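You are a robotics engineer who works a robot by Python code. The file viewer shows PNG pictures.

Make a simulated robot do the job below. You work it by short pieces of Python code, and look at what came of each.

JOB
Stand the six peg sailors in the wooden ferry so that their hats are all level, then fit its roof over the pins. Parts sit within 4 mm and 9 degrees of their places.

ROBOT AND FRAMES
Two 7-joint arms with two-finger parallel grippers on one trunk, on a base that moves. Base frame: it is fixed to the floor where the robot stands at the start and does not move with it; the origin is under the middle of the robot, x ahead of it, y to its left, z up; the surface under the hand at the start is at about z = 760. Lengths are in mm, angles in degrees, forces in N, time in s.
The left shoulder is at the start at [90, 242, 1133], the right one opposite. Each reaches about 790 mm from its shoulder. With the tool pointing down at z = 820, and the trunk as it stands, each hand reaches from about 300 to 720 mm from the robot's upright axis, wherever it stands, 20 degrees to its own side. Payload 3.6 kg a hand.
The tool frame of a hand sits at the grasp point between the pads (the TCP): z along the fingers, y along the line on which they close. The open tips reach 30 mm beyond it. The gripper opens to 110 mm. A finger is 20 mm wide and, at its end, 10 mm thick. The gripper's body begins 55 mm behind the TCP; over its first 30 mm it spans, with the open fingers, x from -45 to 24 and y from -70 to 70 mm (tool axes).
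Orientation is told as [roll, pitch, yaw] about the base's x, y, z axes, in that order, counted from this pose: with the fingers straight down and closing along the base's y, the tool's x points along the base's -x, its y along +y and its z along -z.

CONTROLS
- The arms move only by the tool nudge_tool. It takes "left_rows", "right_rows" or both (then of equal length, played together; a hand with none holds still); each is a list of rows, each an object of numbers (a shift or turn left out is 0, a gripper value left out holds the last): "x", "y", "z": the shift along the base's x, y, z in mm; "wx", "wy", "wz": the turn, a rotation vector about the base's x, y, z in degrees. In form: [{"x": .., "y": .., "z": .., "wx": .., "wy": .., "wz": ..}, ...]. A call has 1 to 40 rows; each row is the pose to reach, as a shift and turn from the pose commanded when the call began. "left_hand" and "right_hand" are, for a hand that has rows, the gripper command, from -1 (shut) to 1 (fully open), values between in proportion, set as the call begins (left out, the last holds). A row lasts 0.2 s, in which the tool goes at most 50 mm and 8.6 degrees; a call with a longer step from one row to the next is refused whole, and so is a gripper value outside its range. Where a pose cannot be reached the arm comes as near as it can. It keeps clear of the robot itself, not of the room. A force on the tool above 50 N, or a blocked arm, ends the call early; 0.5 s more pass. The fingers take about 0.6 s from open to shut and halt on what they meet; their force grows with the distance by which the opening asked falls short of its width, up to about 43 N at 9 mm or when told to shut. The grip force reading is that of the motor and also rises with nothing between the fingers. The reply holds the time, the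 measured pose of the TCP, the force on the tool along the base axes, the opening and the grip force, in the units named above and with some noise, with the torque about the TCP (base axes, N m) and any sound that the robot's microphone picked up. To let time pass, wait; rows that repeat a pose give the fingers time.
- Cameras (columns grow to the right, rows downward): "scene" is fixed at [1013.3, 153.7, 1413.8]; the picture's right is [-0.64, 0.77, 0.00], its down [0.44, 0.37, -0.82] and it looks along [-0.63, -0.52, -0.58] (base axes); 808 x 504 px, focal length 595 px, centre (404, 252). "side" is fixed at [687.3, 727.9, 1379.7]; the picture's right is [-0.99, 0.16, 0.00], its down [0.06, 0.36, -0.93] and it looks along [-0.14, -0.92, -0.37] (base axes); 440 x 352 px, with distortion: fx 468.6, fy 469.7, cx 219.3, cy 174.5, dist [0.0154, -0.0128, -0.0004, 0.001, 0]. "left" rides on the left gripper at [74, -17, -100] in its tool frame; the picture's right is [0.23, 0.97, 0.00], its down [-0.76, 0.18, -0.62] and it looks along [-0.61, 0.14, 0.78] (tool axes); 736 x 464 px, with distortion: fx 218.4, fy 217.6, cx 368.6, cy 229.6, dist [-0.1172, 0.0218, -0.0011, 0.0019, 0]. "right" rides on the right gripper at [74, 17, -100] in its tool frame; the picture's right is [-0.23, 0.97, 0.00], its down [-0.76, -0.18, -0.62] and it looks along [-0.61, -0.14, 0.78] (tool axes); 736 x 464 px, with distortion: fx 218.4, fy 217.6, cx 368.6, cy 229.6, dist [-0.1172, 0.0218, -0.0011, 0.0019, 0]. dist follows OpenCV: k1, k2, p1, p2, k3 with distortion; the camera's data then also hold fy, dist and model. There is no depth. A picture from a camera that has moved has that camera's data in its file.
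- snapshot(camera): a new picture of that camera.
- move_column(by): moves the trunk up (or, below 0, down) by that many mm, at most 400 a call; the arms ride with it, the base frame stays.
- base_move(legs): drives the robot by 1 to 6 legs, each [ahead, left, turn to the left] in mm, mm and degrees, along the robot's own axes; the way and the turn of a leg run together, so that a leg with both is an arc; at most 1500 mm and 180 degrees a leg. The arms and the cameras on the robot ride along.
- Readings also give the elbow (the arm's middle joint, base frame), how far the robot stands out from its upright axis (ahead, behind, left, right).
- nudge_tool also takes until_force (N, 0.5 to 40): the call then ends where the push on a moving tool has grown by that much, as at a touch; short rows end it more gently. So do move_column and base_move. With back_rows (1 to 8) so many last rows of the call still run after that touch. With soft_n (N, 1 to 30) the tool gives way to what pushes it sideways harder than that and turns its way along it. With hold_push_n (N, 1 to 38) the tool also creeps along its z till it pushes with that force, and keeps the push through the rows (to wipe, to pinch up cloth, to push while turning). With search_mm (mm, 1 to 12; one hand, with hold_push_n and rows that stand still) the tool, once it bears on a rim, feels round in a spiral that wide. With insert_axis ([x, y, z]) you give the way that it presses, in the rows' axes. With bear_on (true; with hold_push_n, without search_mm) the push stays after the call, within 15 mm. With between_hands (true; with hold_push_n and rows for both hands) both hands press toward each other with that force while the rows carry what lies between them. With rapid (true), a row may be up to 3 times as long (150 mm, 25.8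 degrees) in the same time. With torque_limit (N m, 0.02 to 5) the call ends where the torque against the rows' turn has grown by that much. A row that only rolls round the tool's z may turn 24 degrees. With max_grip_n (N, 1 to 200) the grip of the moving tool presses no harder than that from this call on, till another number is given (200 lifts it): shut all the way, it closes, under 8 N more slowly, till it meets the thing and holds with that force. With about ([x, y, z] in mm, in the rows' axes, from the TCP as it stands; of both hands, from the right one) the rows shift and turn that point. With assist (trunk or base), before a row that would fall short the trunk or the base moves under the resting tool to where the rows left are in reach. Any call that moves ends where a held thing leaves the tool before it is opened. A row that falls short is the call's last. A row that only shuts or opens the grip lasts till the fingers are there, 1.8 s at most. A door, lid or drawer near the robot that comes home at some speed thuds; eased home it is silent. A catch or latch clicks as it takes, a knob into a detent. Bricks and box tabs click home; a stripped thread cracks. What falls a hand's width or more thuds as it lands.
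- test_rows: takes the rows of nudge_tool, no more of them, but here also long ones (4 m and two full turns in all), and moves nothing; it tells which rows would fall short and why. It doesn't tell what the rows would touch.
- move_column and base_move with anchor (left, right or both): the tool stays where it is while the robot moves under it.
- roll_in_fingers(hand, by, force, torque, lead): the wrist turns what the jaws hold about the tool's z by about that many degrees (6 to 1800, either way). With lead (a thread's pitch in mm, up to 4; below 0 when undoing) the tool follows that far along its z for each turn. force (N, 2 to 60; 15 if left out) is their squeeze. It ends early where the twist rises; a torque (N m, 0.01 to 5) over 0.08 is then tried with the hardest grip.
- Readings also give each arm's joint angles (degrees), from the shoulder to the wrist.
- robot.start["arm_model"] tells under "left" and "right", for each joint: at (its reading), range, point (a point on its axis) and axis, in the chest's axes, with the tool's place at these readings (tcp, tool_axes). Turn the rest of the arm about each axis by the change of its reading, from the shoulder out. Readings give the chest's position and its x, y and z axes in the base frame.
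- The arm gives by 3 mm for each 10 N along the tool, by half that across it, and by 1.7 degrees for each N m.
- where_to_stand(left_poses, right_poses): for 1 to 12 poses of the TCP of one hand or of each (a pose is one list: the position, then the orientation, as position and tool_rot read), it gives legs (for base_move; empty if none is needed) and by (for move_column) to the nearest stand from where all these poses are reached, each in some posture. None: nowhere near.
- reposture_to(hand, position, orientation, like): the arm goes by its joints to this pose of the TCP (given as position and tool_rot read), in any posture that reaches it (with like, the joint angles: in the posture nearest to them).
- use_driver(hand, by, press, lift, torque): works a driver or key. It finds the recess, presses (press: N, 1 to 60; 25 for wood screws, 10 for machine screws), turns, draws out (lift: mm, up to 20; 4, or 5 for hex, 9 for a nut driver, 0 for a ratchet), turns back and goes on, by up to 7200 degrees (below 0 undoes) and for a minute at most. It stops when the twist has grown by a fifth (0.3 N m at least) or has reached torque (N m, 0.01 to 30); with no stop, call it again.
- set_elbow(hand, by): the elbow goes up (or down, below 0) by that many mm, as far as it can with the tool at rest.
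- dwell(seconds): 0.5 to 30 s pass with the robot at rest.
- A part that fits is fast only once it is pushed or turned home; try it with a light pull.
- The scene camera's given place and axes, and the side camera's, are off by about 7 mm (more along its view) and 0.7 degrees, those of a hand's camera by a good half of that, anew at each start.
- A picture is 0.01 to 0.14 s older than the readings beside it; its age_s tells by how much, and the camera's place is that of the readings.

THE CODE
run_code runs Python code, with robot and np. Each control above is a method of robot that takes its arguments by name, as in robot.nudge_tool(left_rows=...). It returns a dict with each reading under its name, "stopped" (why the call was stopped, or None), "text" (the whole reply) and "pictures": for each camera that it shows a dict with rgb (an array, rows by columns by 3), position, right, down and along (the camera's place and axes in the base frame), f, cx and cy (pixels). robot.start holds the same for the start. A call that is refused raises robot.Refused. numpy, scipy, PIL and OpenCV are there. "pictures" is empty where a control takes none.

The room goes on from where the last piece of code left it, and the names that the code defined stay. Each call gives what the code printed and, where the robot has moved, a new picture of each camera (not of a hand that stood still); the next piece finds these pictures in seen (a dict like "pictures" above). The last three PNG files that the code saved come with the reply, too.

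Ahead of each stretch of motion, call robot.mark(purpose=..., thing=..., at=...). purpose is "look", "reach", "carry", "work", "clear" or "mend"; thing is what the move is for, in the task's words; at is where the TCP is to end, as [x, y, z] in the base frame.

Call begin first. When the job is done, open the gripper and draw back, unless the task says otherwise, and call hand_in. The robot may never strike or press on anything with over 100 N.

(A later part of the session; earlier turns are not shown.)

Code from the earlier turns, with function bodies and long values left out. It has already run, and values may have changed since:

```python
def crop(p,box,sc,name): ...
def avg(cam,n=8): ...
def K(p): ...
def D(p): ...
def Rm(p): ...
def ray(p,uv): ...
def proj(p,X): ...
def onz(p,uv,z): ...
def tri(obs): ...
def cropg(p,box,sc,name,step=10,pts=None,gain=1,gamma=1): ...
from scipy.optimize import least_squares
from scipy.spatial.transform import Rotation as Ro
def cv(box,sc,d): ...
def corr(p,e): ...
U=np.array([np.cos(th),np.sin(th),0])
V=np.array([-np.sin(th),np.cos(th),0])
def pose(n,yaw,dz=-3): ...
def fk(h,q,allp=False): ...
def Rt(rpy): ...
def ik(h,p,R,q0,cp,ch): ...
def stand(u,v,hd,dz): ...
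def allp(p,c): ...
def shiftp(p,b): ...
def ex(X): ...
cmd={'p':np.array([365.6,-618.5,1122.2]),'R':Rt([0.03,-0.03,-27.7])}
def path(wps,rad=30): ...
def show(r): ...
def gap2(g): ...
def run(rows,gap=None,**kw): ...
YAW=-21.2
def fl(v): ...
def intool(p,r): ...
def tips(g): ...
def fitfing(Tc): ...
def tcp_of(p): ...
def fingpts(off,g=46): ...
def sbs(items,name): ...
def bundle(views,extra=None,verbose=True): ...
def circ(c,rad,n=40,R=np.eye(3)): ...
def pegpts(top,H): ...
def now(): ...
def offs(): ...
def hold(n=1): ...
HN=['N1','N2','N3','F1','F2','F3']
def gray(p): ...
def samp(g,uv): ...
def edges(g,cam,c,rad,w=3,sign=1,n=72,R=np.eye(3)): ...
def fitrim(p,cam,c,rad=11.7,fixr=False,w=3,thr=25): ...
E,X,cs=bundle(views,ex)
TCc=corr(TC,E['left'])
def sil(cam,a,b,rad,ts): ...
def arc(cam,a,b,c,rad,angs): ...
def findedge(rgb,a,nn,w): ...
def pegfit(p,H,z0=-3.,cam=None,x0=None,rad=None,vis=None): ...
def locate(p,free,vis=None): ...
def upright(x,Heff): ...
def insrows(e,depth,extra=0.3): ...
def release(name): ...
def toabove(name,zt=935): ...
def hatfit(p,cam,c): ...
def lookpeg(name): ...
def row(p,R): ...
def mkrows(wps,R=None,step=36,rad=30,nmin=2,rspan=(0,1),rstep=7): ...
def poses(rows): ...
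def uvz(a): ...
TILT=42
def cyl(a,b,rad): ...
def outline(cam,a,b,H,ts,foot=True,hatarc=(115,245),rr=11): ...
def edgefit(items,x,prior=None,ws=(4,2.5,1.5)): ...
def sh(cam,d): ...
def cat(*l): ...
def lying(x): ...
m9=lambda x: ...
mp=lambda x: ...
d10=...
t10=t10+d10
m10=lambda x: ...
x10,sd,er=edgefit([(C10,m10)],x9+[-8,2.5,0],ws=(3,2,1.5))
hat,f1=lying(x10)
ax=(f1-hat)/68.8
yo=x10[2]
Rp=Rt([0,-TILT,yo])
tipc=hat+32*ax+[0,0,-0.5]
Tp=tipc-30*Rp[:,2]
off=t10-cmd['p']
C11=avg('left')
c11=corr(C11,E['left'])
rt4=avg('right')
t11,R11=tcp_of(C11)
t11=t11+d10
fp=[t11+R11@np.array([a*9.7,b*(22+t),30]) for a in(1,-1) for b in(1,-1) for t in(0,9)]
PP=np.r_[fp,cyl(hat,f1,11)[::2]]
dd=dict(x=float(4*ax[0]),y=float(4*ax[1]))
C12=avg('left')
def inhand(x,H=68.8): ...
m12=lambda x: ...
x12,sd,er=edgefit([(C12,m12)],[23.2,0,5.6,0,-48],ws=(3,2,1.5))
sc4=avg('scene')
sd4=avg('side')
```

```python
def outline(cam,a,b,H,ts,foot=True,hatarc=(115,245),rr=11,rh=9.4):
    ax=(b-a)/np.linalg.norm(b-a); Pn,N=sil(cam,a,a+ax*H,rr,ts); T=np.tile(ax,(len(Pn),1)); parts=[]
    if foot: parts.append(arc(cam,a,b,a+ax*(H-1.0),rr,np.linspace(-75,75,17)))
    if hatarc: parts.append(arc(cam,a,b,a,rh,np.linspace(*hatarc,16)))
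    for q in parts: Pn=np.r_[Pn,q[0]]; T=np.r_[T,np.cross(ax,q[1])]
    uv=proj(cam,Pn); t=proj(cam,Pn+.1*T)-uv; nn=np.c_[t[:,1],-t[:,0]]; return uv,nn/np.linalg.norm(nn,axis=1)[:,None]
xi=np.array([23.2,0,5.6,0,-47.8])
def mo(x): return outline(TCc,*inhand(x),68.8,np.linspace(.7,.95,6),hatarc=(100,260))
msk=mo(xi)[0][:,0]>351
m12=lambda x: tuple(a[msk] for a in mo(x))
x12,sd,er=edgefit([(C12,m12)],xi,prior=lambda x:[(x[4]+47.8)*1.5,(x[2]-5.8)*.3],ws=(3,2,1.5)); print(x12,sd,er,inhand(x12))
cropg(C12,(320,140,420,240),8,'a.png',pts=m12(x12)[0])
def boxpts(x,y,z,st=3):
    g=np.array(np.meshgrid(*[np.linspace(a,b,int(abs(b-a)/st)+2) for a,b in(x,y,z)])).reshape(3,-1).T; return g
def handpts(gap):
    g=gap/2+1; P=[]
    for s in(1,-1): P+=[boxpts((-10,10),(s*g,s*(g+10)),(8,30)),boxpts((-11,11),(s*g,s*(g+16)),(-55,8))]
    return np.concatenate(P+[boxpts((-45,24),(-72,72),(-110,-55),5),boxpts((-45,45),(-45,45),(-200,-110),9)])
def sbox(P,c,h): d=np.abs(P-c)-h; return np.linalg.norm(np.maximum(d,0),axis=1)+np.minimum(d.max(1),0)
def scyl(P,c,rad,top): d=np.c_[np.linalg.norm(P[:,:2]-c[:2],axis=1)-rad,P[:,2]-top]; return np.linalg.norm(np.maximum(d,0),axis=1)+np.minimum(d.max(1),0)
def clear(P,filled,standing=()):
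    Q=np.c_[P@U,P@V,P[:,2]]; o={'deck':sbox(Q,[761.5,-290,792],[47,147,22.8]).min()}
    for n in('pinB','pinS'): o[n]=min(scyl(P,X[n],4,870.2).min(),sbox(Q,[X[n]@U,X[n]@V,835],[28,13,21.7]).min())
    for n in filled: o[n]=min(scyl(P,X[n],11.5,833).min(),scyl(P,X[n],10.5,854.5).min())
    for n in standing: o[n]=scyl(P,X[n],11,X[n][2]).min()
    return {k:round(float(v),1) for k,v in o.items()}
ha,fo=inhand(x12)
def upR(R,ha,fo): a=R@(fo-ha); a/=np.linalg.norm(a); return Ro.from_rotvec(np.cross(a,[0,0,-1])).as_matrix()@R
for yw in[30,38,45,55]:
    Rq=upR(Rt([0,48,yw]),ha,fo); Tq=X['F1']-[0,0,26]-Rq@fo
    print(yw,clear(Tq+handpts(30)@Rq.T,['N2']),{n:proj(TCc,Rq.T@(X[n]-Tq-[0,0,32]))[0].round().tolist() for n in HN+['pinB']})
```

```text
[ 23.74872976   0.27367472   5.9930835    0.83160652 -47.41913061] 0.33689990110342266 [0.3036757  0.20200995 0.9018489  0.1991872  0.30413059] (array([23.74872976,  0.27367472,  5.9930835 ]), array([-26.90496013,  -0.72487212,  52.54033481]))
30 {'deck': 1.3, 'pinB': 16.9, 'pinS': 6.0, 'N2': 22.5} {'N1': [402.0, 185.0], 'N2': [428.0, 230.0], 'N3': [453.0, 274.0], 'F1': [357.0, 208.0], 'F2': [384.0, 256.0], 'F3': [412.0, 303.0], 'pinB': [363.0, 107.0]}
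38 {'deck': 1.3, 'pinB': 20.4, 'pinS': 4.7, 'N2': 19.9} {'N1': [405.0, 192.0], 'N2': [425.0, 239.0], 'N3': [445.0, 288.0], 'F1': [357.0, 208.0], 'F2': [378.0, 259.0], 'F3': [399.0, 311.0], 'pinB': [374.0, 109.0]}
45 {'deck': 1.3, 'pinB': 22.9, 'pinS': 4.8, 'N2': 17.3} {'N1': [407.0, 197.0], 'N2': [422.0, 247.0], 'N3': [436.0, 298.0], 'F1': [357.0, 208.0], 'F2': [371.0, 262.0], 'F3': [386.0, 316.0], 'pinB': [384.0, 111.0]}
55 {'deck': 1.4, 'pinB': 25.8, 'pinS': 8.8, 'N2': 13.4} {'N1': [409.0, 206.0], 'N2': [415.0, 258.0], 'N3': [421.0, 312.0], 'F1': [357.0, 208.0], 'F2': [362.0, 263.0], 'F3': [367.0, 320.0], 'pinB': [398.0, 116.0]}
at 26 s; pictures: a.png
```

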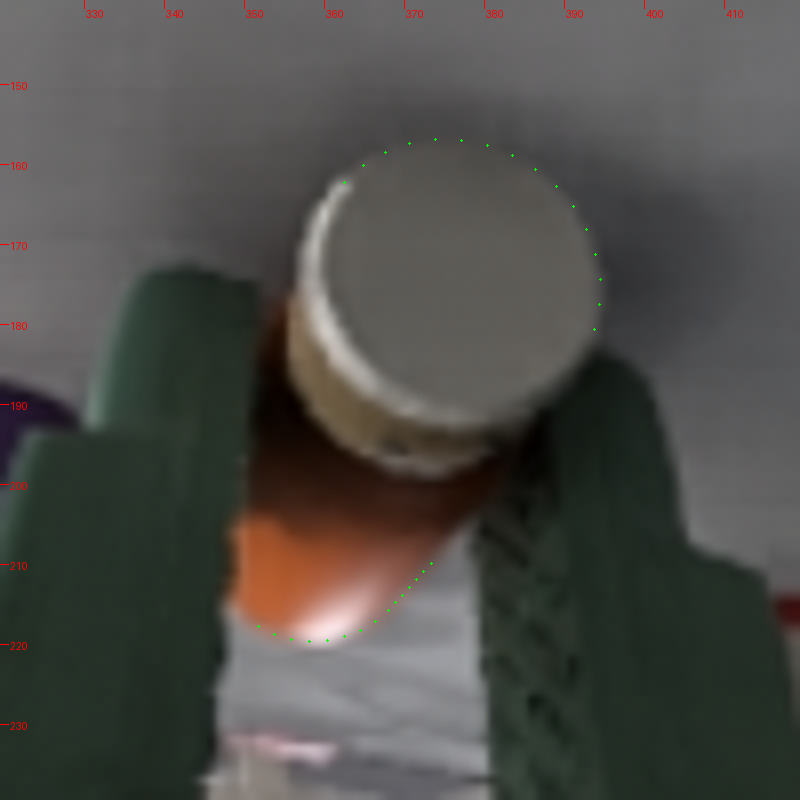

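```python
Rq=upR(Rt([0,48,42]),ha,fo); Tq=X['F1']+[0,0,12]-Rq@fo
p0=cmd['p'].copy()
rows=mkrows([np.r_[p0[:2],945],np.r_[Tq[:2],960],Tq-[0,0,.7]],Rq,step=30,rad=[70,45],rstep=7.5,rspan=(.1,.88))
pegP=np.array([ha+(fo-ha)*t for t in np.linspace(0,1,8)])
for p,R in poses(rows):
    print(uvz(p),min(clear(p+handpts(21)@R.T,['N2'],['purple']).items(),key=lambda t:t[1]),min(clear(p+pegP@R.T,['N2'],['purple']).items(),key=lambda t:t[1]))
t=robot.test_rows(left_rows=rows)['text']; print(len(rows),t); assert 'every row' in t
assert min(min(clear(p+handpts(21)@R.T,['N2'],['purple']).values()) for p,R in poses(rows))>18
assert min(min(v for k,v in clear(p+pegP@R.T,['N2'],['purple']).items() if k!='deck') for p,R in poses(rows))>22
robot.mark(purpose='carry',thing='orange peg sailor',at=fl(Tq-[0,0,36]))
r=run(rows)
C13=avg('left'); c13=corr(C13,E['left'])
cropg(C13,(280,70,480,290),5,'a.png',pts=np.r_[proj(c13,np.concatenate([circ(X[n],11.55) for n in HN]+[circ(X['pinB'],3.5,12)])),m12(x12)[0]])
```

```text
(674, -490, 806) ('purple', 28.2) ('purple', 23.6)
(674, -490, 818) ('purple', 28.2) ('purple', 23.6)
(674, -490, 835) ('purple', 28.2) ('purple', 23.6)
(674, -490, 856) ('purple', 30.7) ('purple', 25.5)
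(674, -490, 878) ('purple', 42.8) ('purple', 33.8)
(676, -488, 900) ('purple', 59.0) ('purple', 47.5)
(680, -481, 920) ('purple', 75.3) ('purple', 63.3)
(688, -469, 935) ('pinB', 84.9) ('purple', 78.6)
(699, -453, 945) ('pinB', 78.0) ('pinB', 71.7)
(710, -435, 949) ('pinB', 69.5) ('pinB', 59.6)
(722, -417, 951) ('pinB', 62.9) ('pinB', 46.9)
(734, -399, 952) ('pinB', 57.3) ('pinB', 33.8)
(746, -381, 954) ('pinB', 53.2) ('pinB', 26.7)
(758, -363, 955) ('pinB', 54.2) ('pinB', 27.3)
(770, -345, 957) ('pinB', 60.1) ('pinB', 34.8)
(781, -327, 955) ('pinB', 66.7) ('pinB', 45.0)
(791, -313, 942) ('pinB', 64.8) ('pinB', 44.2)
(794, -308, 922) ('pinB', 51.1) ('pinB', 37.2)
(794, -307, 905) ('pinB', 39.5) ('deck', 34.4)
(794, -307, 892) ('pinB', 31.1) ('deck', 21.9)
(794, -307, 884) ('pinB', 26.2) ('deck', 14.2)
(794, -307, 881) ('pinB', 24.7) ('deck', 11.3)
22 every row is in reach
t 30.7 stop None | pos [629.2, -573.1, 880.4] rot [1.7, 47.3, 43.3] cmd [ 628.9 -574.5  881.4] F [0.7, -0.3, 0.5] M [0.0, 0.0, 0.02] gap 20.1 grip 24.1 q [78.1, 32.2, -70.9, 66.0, 146.6, -97.6, 126.0] chest [135.8, -462.3, 1135.9]
{"left joints allow a turn about the tool's z of": [340.0, -60.0]}
at 31 s; pictures: scene, left, side, a.png
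```

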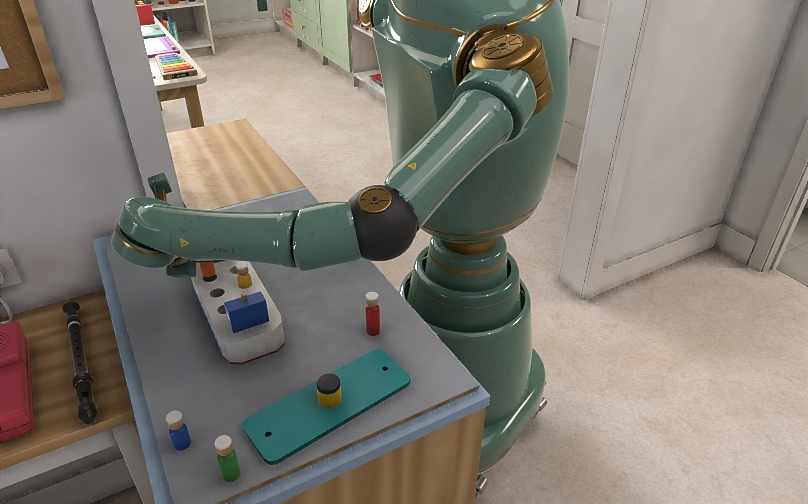

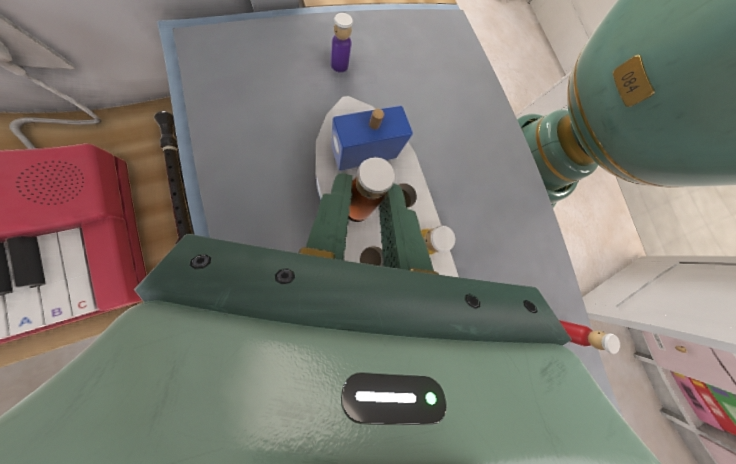

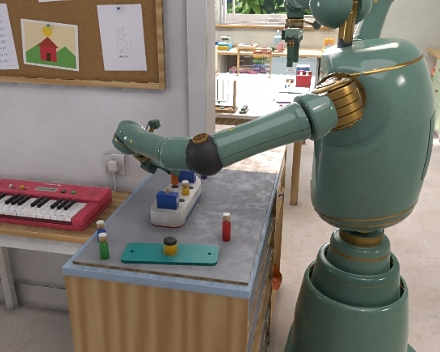

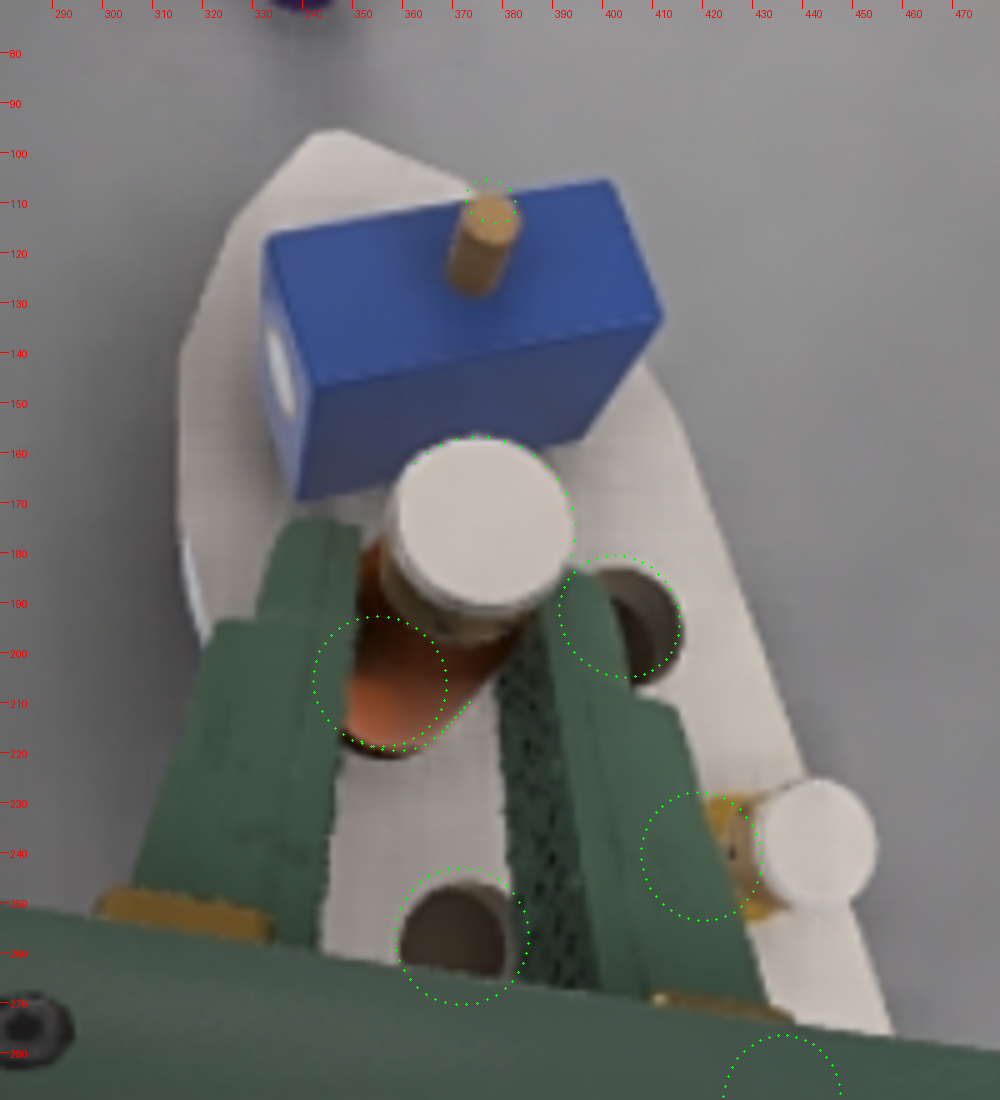

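```python
print(r['left_elbow'])
ob={}
for n in['N1','F2']:
    o=fitrim(C13,c13,X[n]+[1.5,1,0],11.55,True); print(n,o); ob[n]=proj(c13,o[0])[0]
ob['pinB']=cv((280,70),5,{0:(492,219)})[0]
for n in['purple','red']:
    c,sd=hatfit(C13,c13,X[n]+[1.5,1,0]); ob[n]=proj(c13,c)[0]; print(n,c-X[n],sd)
sg=dict(N1=.15,F2=.2,pinB=.35,purple=.6,red=1)
s=least_squares(lambda d:np.r_[np.concatenate([(proj(sh(c13,d),X[n])[0]-ob[n])/sg[n] for n in ob]),d/[5,5,2]],np.zeros(3),loss='soft_l1'); print(s.x,s.fun.round(1))
d13=s.x; cam13=sh(c13,d13); t13,R13=tcp_of(C13); t13=t13+d13
mo2=lambda x: outline(TCc,*inhand(x),68.8,np.linspace(.7,.95,6),hatarc=(100,260))
x13,sd,er=edgefit([(C13,m12)],x12,prior=lambda x:[(x[4]+47.8)*1.,(x[2]-5.8)*.3],ws=(2,1.5)); print(x13,sd,inhand(x13))
print('foot-hole',t13+R13@fo-X['F1'],t13+R13@inhand(x13)[1]-X['F1'],'axis',R13@(fo-ha)/68.8)
ya,sd=hatfit(C13,cam13,np.r_[X['N2'][:2],854]); print(ya-X['N2'],sd)
sc5=avg('scene'); sd5=avg('side'); rt5=avg('right')
PP=np.r_[cyl(t13+R13@ha,t13+R13@fo,11)[::2]]
sbs([(sc5,(190,245,255,300),12,proj(cs[0],PP)),(sd5,(160,160,200,195),19,proj(cs[1],PP))],'a.png')
sbs([(C13,(335,175,425,270),9,np.r_[proj(cam13,np.concatenate([circ(X[n],11.55) for n in HN])),m12(x13)[0]]),(rt5,(640,130,736,220),8)],'b.png')
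```

```text
[563.2, -249.4, 1031.4]
N1 (array([ 571.5020558 , -569.50929287,  814.77858874]), 11.55, np.int64(40), np.float64(0.15828473126217518))
F2 (array([ 631.00501291, -542.94216821,  814.78985681]), 11.55, np.int64(28), np.float64(0.16225370684535892))
purple [2.87588893 3.5664741  0.        ] 0.24221469451631403
red [-0.61537046  4.68476536  0.        ] 0.17156353982849962
[-0.87693512 -2.16644504  0.31211918] [-0.1  1.4 -0.8 -0.3  2.1 -0.8  1.2 -2.  -2.3 -0.8 -0.2 -0.4  0.2]
[ 2.37885754e+01  4.85309892e-04  6.02132240e+00  6.84725493e-01
 -4.75959431e+01] 0.40195086296246496 (array([2.37885754e+01, 4.85309892e-04, 6.02132240e+00]), array([-27.0102393 ,  -0.82170426,  52.41361082]))
foot-hole [ 0.67511424  0.89099607 10.62920714] [ 0.86217307  0.92942145 10.63649208] axis [ 0.0015372   0.00501096 -1.00000753]
[-0.79293528 -0.39411282 39.21697207] 0.17087493766567777
at 31 s; pictures: a.png, b.png
```

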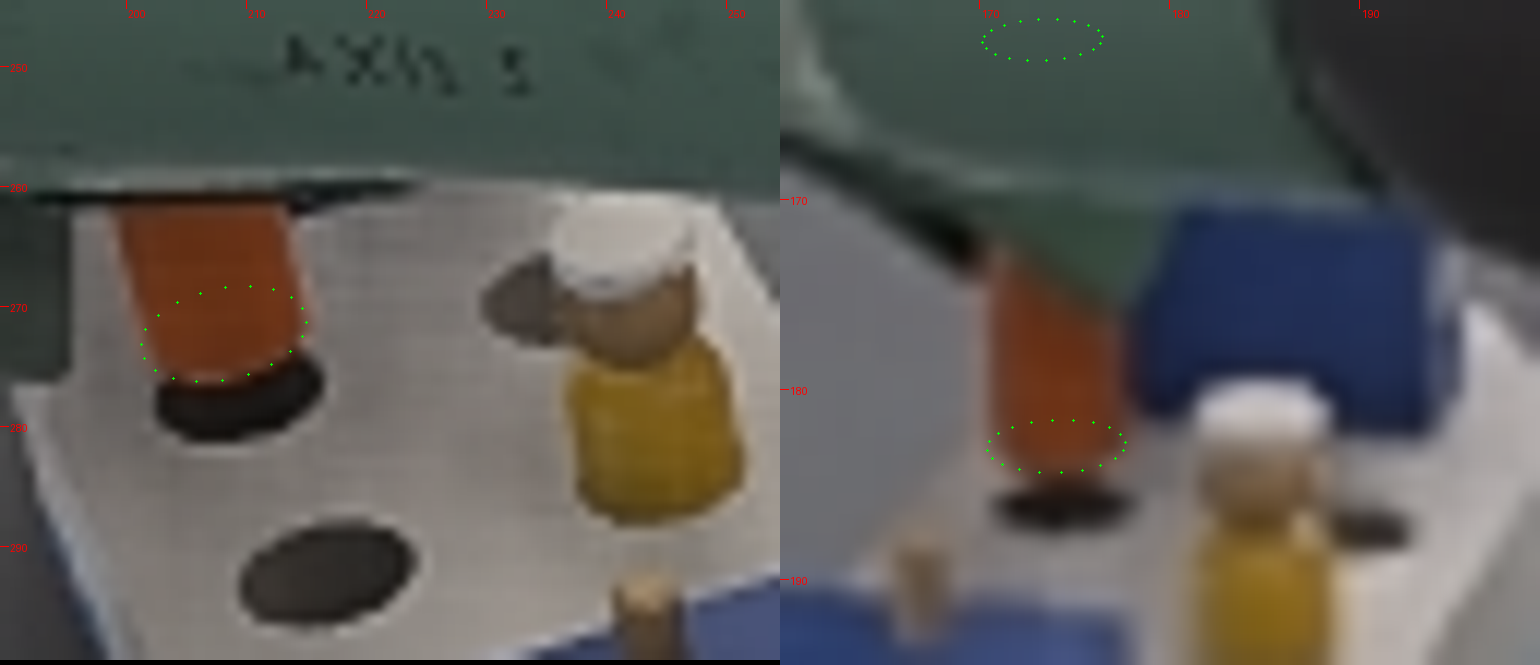

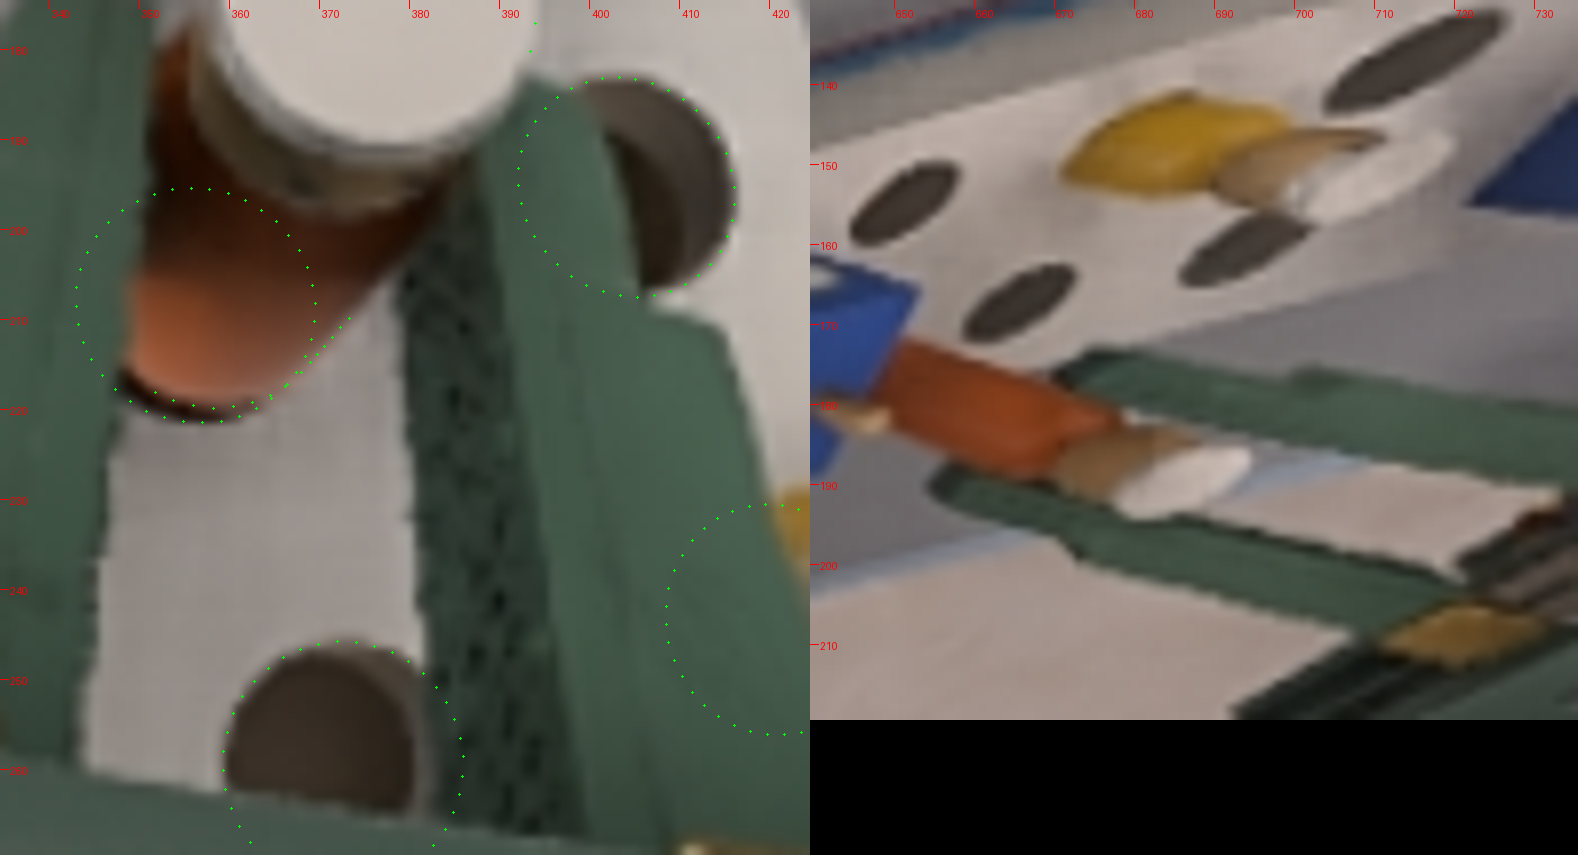

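```python
fo=(fo+inhand(x13)[1])/2
e=t13+R13@fo-X['F1']
r=run([dict(x=-e[0],y=-e[1],z=-3.5),dict(x=-e[0],y=-e[1],z=-6.5),dict(x=-e[0],y=-e[1],z=-8.)])
C14=avg('left'); c14=corr(C14,E['left'])
dd=[]
for n in['N1','F2']:
    o=fitrim(C14,c14,X[n]-d13*[1,1,0],11.55,True); print(n,o); dd.append(X[n]-o[0])
t14,R14=tcp_of(C14); d14=np.mean(dd,0); e=t14+d14+R14@fo-X['F1']; print(dd,e)
cropg(C14,(335,175,425,270),8,'a.png',pts=np.r_[proj(sh(c14,d14),np.concatenate([circ(X[n],11.55) for n in HN]))])
if np.linalg.norm(e[:2])<1.2 and np.linalg.norm(dd[0]-dd[1])<.8:
    r=run(insrows(e,23,0),until_force=6)
    C15=avg('left'); cropg(C15,(300,140,460,280),6,'b.png')
    sc5=avg('scene'); sd5=avg('side'); rt5=avg('right')
    sbs([(sc5,(150,245,290,345),6),(rt5,(640,130,736,220),7)],'c.png')
```

```text
t 31.7 stop None | pos [627.7, -573.7, 872.1] rot [1.7, 47.3, 43.4] cmd [ 628.1 -575.4  873.4] F [0.1, -0.5, 0.4] M [-0.02, -0.02, 0.01] gap 20.1 grip 24.0 q [77.3, 31.8, -70.9, 65.6, 145.9, -96.9, 125.1] chest [135.8, -462.4, 1135.8]
{"left joints allow a turn about the tool's z of": [340.0, -60.0]}
N1 (array([ 571.5525255 , -569.53491852,  814.77858874]), 11.55, np.int64(45), np.float64(0.14913034609984596))
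F2 (array([ 630.68264057, -543.02555965,  814.78985681]), 11.55, np.int64(24), np.float64(0.10360160357632099))
[array([-0.93832961, -1.99979025,  0.        ]), array([-0.5292724 , -2.17039168,  0.        ])] [-1.15399234 -0.20616076  1.48239669]
t 34.2 stop None | pos [627.3, -572.7, 848.7] rot [1.7, 47.3, 43.3] cmd [ 629.3 -575.2  849. ] F [-0.1, -0.6, -0.5] M [0.02, -0.03, -0.03] gap 20.1 grip 23.5 q [75.2, 30.6, -70.8, 62.7, 144.5, -96.1, 121.9] chest [135.8, -462.3, 1135.9]
{"left joints allow a turn about the tool's z of": [330.0, -60.0]}
at 34 s; pictures: scene, left, side, a.png, b.png, c.png
```

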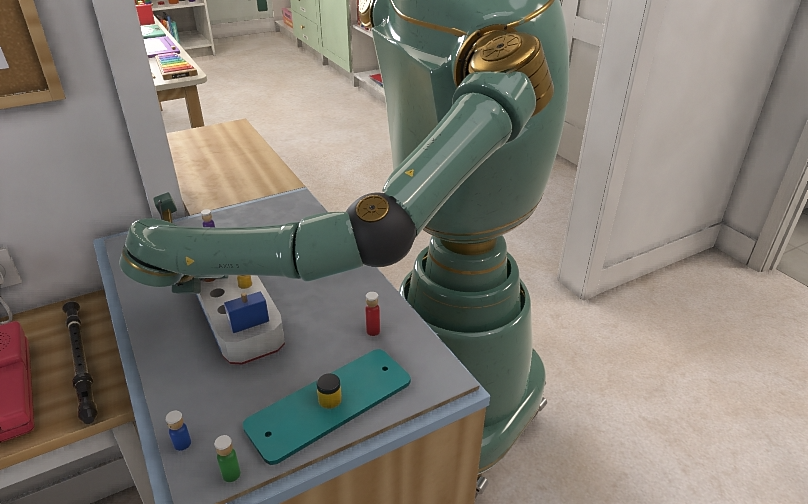

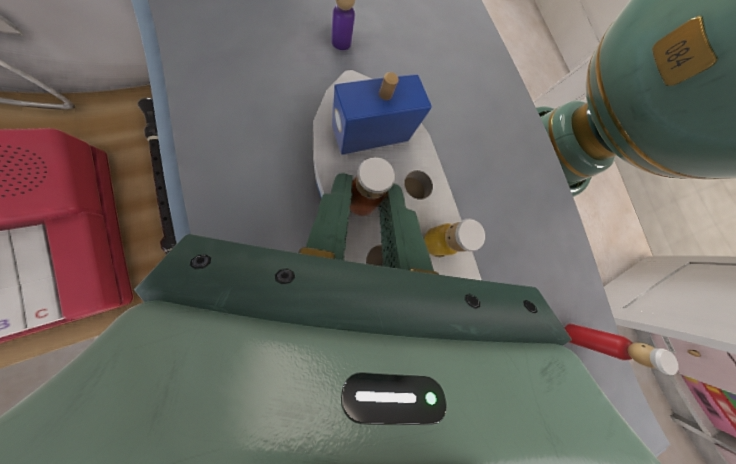

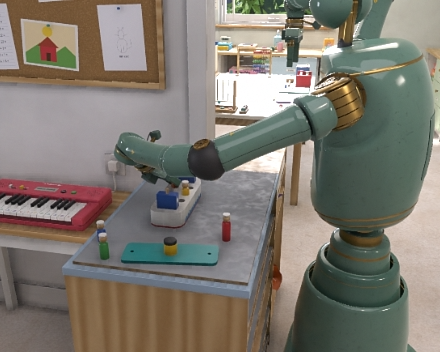

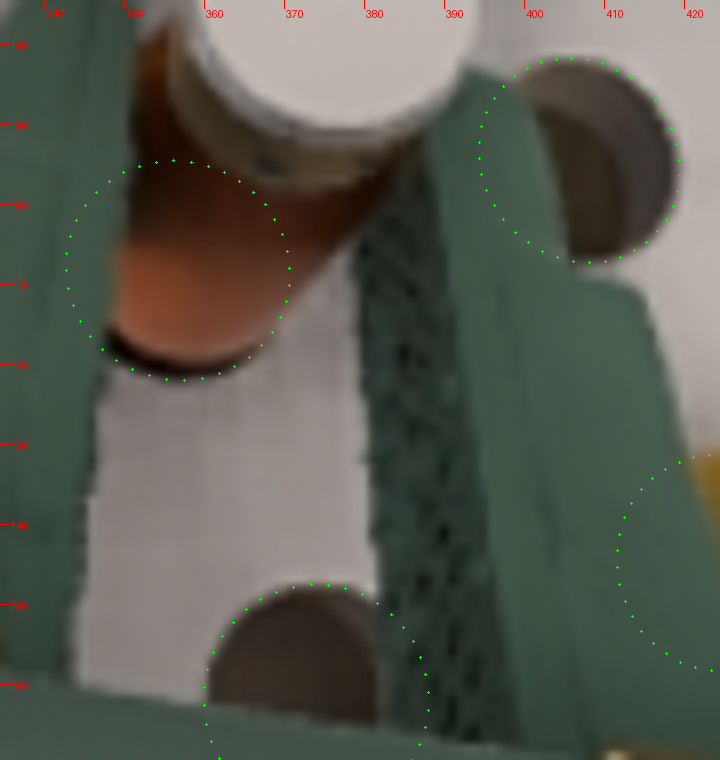

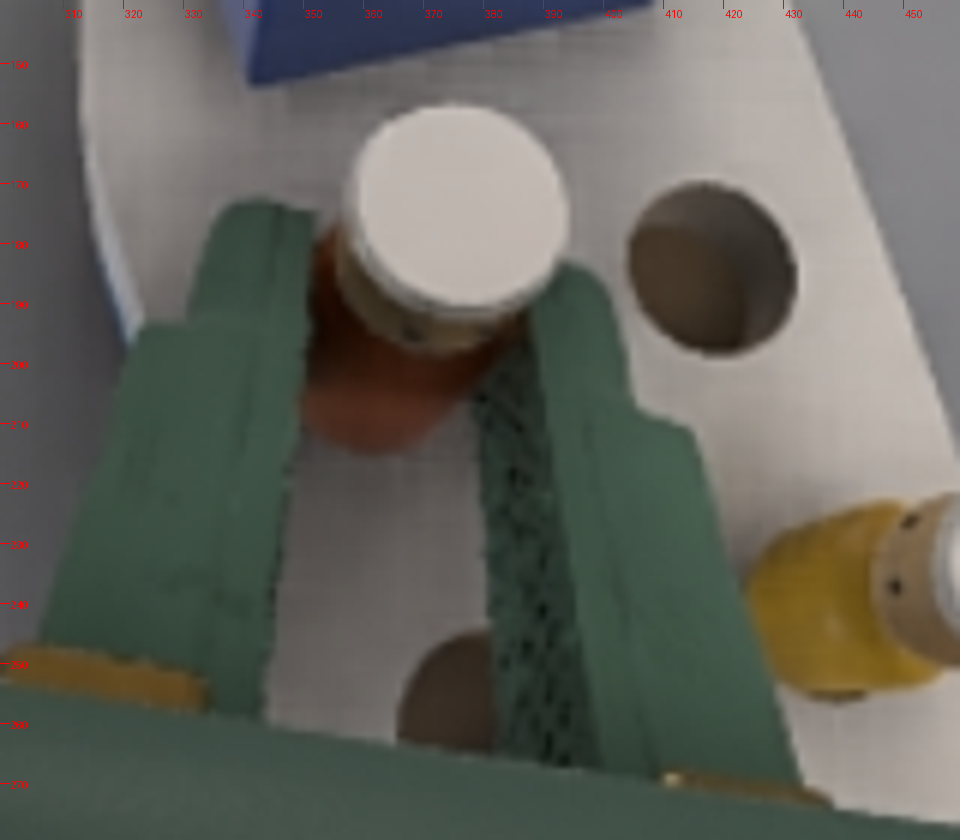

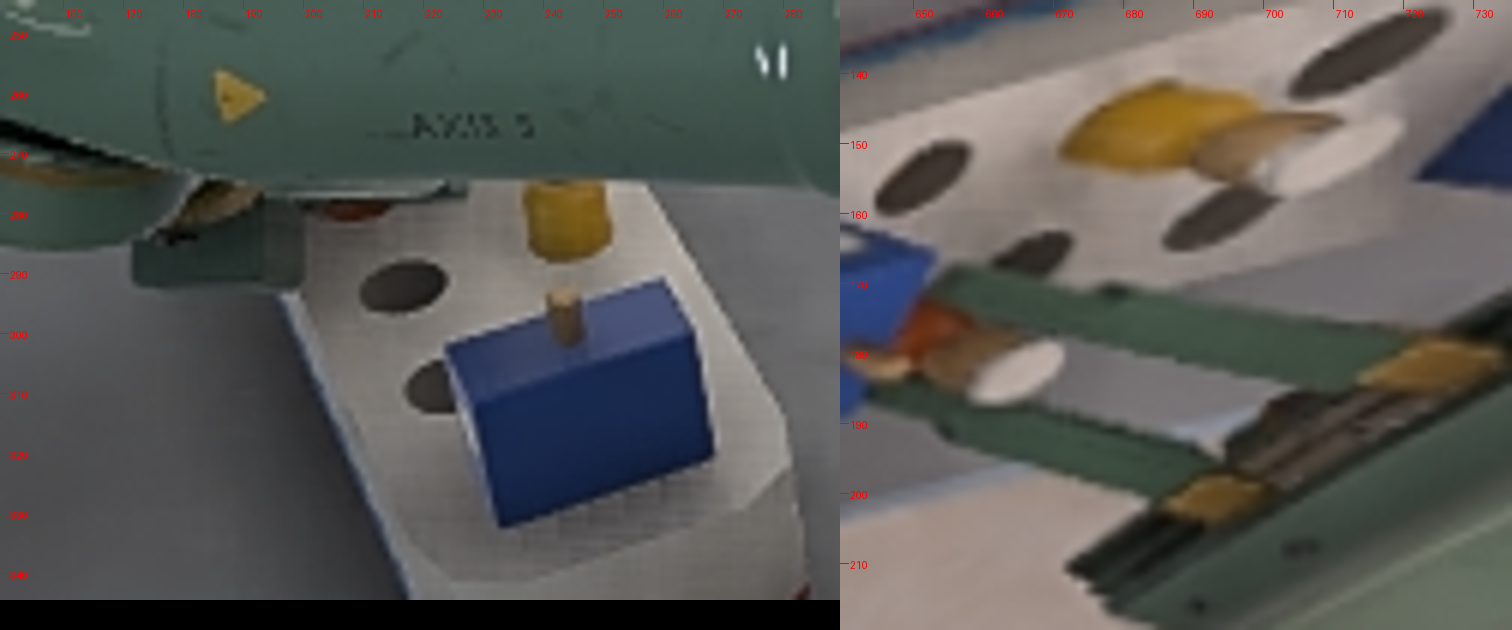

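```python
r=release('orange')
C16=avg('left'); c16=corr(C16,E['left']); o=fitrim(C16,c16,X['N1']+[1,2,0],11.55,True); cam16=sh(c16,X['N1']-o[0])
cropg(C16,(320,140,500,280),6,'b.png',pts=proj(cam16,np.r_[circ(np.r_[X['F1'][:2],854],9.4),circ(np.r_[X['N2'][:2],854],9.4)]))
OFF=np.array([0.,0.3,0.8]); FILLED=['N2','F1']; STAND=['purple','red','green','blue']
def toabove(name,zt=935,dz=50,rspan=(0,.9),yaw=YAW):
    p0=cmd['p'].copy(); T=X[name]+[0,0,dz]-OFF
    rows=mkrows([[p0[0],p0[1],zt],[T[0],T[1],zt],T],Rt([0,0,yaw]),rad=[35,35],rspan=rspan,rstep=7.5)
    print([min(clear(p+handpts(30)@R.T,FILLED,STAND).items(),key=lambda t:t[1]) for p,R in poses(rows)])
    assert min(min(clear(p+handpts(30)@R.T,FILLED,STAND).values()) for p,R in poses(rows))>1
    t=robot.test_rows(left_rows=rows)['text']; print(len(rows),t); assert 'every row' in t
    robot.mark(purpose='reach',thing=name+' peg sailor',at=fl(X[name]+[0,0,-3.5]))
    return run(rows)
r=toabove('purple',zt=940,rspan=(.12,.9)); d=lookpeg('purple')
```

```text
t 34.8 stop None | pos [628.7, -573.3, 848.9] rot [1.7, 47.3, 43.3] cmd [ 629.3 -575.2  849. ] F [0.0, -0.4, -0.1] M [0.01, 0.01, 0.01] gap 30.0 grip 0.0 q [75.3, 30.5, -70.8, 62.5, 144.6, -96.3, 122.0] chest [135.8, -462.3, 1135.9]
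{'left_mean force': [0.31, 0.46, -0.31], 'right_mean force': [-0.07, -0.4, 0.07], "left joints allow a turn about the tool's z of": [330.0, -60.0]}
[('F1', 4.0), ('F1', 4.9), ('F1', 8.9), ('F1', 31.5), ('F1', 50.3), ('pinB', 48.0), ('pinB', 38.0), ('pinB', 35.8), ('pinB', 42.3), ('pinB', 57.8), ('pinB', 77.1), ('purple', 80.7), ('purple', 66.6), ('purple', 46.9), ('purple', 32.1), ('purple', 23.1), ('purple', 19.8)]
17 every row is in reach
t 38.6 stop None | pos [502.5, -750.9, 878.6] rot [0.0, 0.0, -21.0] cmd [ 503.  -752.6  877.9] F [0.3, -0.5, 0.5] M [-0.01, 0.0, -0.03] gap 30.0 grip 0.0 q [90.4, -8.2, -85.6, 59.1, 112.6, -108.7, 108.3] chest [135.7, -462.4, 1135.9]
{"left joints allow a turn about the tool's z of": [280.0, -90.0]}
hat [ 503.34 -749.71  828.67] vs map [0.34 2.6  0.  ] sd 0.27 hat-tcp [  1.12  -0.85 -50.6 ]
at 39 s; pictures: scene, left, side, b.png, a.png
```

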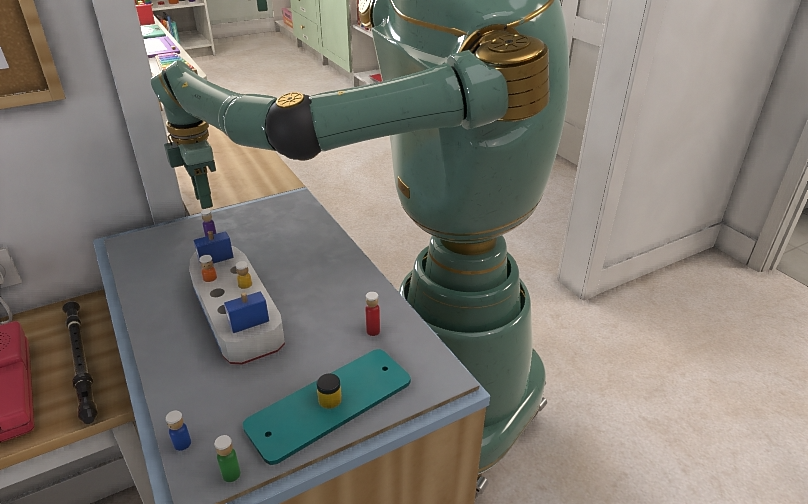

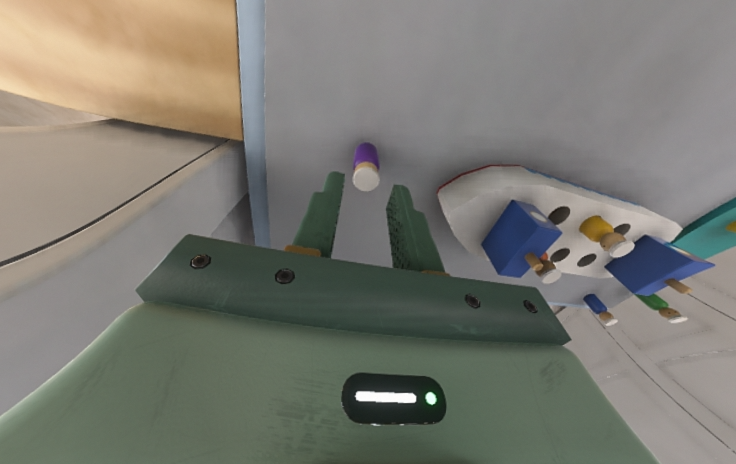

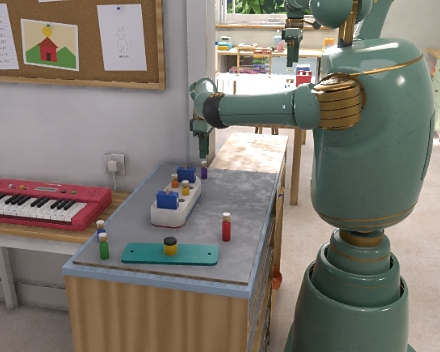

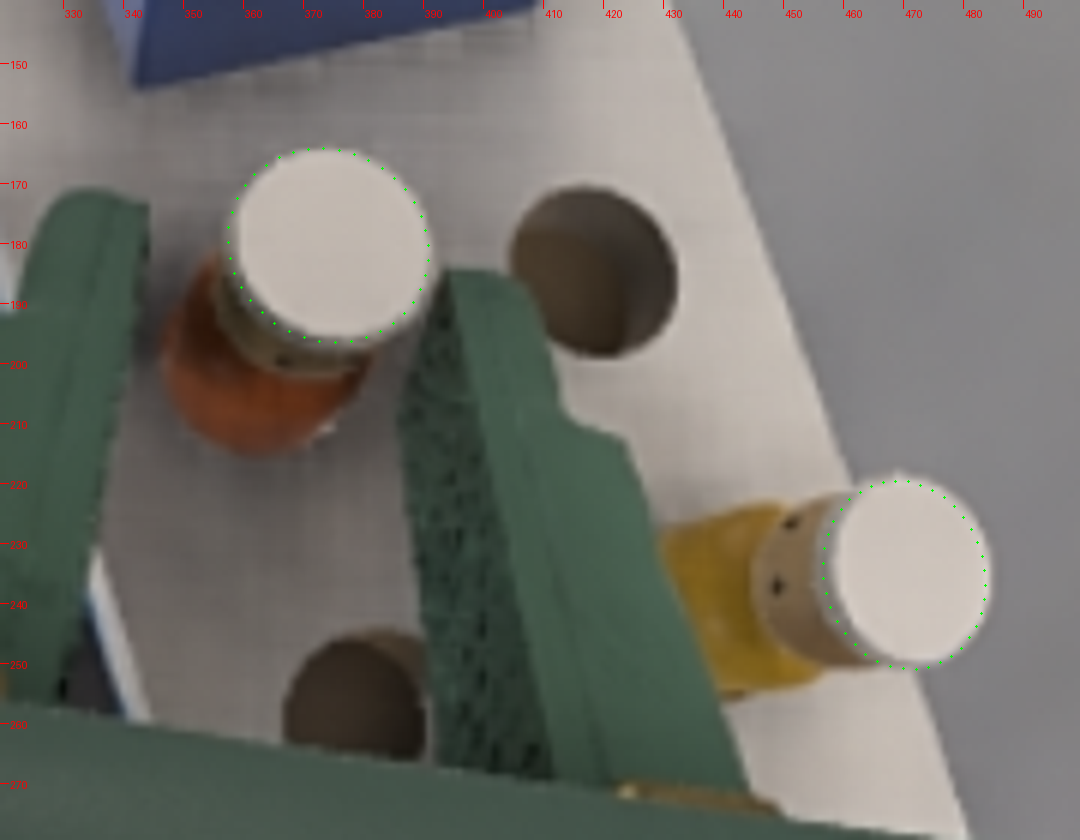

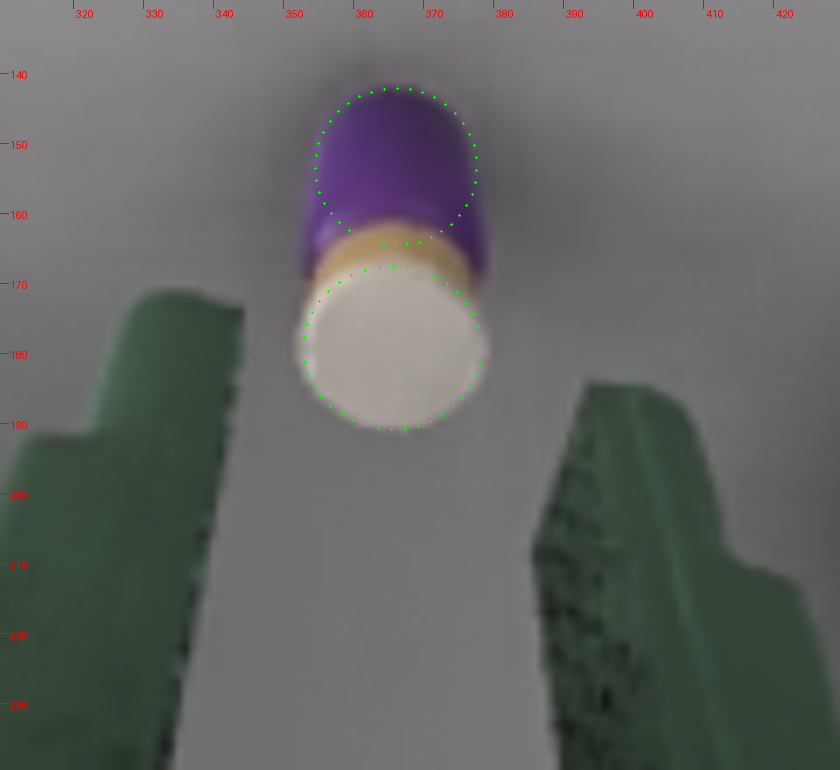

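```python
HH=dict(blue=53.8,purple=58.8,green=63.8,orange=68.8,red=73.8,yellow=78.8); HOLE=dict(blue='N1',purple='F2',green='N3',orange='F1',red='F3',yellow='N2')
def standfit(p,name,z0):
    H=HH[name]; t,R=tcp_of(p); dn=R.T@np.array([0,0,-1.])
    m=lambda x: outline(TCc,np.array(x),np.array(x)+dn*H,H,np.linspace(28/H,.95,9))
    x,sd,er=edgefit([(p,m)],[0,0,z0],prior=lambda x:[(x[2]-z0)*.3],ws=(4,2,1.5)); print('standing',x.round(2),round(sd,2),er.round(2)); return x,sd,m(x)[0]
def heldfit(p,name,z0,x0):
    H=HH[name]
    ab=lambda x:(np.array([x[0],x[1],z0]),np.array([x[2],x[3],z0+H]))
    mo=lambda x: outline(TCc,*ab(x),H,np.linspace(40/H,.95,7),hatarc=(120,240))
    uv=mo(x0)[0]; msk=~((uv[:,0]<355)&(uv[:,1]>171.5)&(uv[:,1]<215))
    m=lambda x: tuple(a[msk] for a in mo(x))
    x,sd,er=edgefit([(p,m)],x0,ws=(3,2,1.5)); print('held',x.round(2),round(sd,2)); return x,ab(x),m(x)[0]
def grasp(name,d,z0=-4.):
    global G
    p0=cmd['p'].copy()
    r=run(mkrows([p0+[d[0],d[1],-15],p0+d+[0,0,z0]],step=20,rad=10),gap=38)
    a=avg('left'); xs,sd,uv=standfit(a,name,z0)
    if sd>.6 or np.abs(xs[:2]).max()>3.5: cropg(a,(320,140,420,250),7,'a.png',pts=uv); raise Exception('check')
    c=cmd['R']@np.array([0,xs[1],0])
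    r=run([dict(x=float(c[0]),y=float(c[1]))]*5 if abs(xs[1])>.6 else hold(1),gap=0,max_grip_n=25)
    b=avg('left'); xh,(ha,fo),uv2=heldfit(b,name,xs[2],[xs[0],0,xs[0],0])
    sbs([(a,(320,140,420,250),7,uv),(b,(320,140,420,250),7,uv2)],'a.png')
    G=dict(name=name,z0=xs[2],x=xh,ha=ha,fo=fo); STAND.remove(name); return r
r=grasp('purple',d*[.7,1,1]+[0,0,.3])
```

```text
t 40.1 stop None | pos [503.0, -753.7, 823.1] rot [0.0, 0.0, -21.0] cmd [ 503.8 -753.5  823.6] F [0.0, 0.2, -0.2] M [0.0, -0.01, -0.01] gap 38.5 grip 0.2 q [84.6, -10.3, -87.0, 53.0, 105.1, -102.4, 102.1] chest [135.7, -462.4, 1135.9]
{"left joints allow a turn about the tool's z of": [270.0, -70.0]}
standing [ 0.06  1.32 -4.96] 0.35 [0.17 0.08 0.28]
t 41.3 stop None | pos [504.3, -752.5, 823.7] rot [0.0, 0.0, -21.1] cmd [ 504.3 -752.2  823.6] F [0.2, 0.2, -0.2] M [-0.01, 0.03, 0.02] gap 20.6 grip 23.4 q [84.6, -10.2, -86.9, 53.2, 105.2, -102.5, 102.1] chest [135.7, -462.4, 1135.9]
{'left_mean force': [-0.07, -0.11, 0.18], 'right_mean force': [0.05, -0.19, -0.27], "left joints allow a turn about the tool's z of": [270.0, -70.0]}
held [ 1.14 -0.13  0.98 -0.37] 0.35
at 41 s; pictures: scene, left, side, a.png
```

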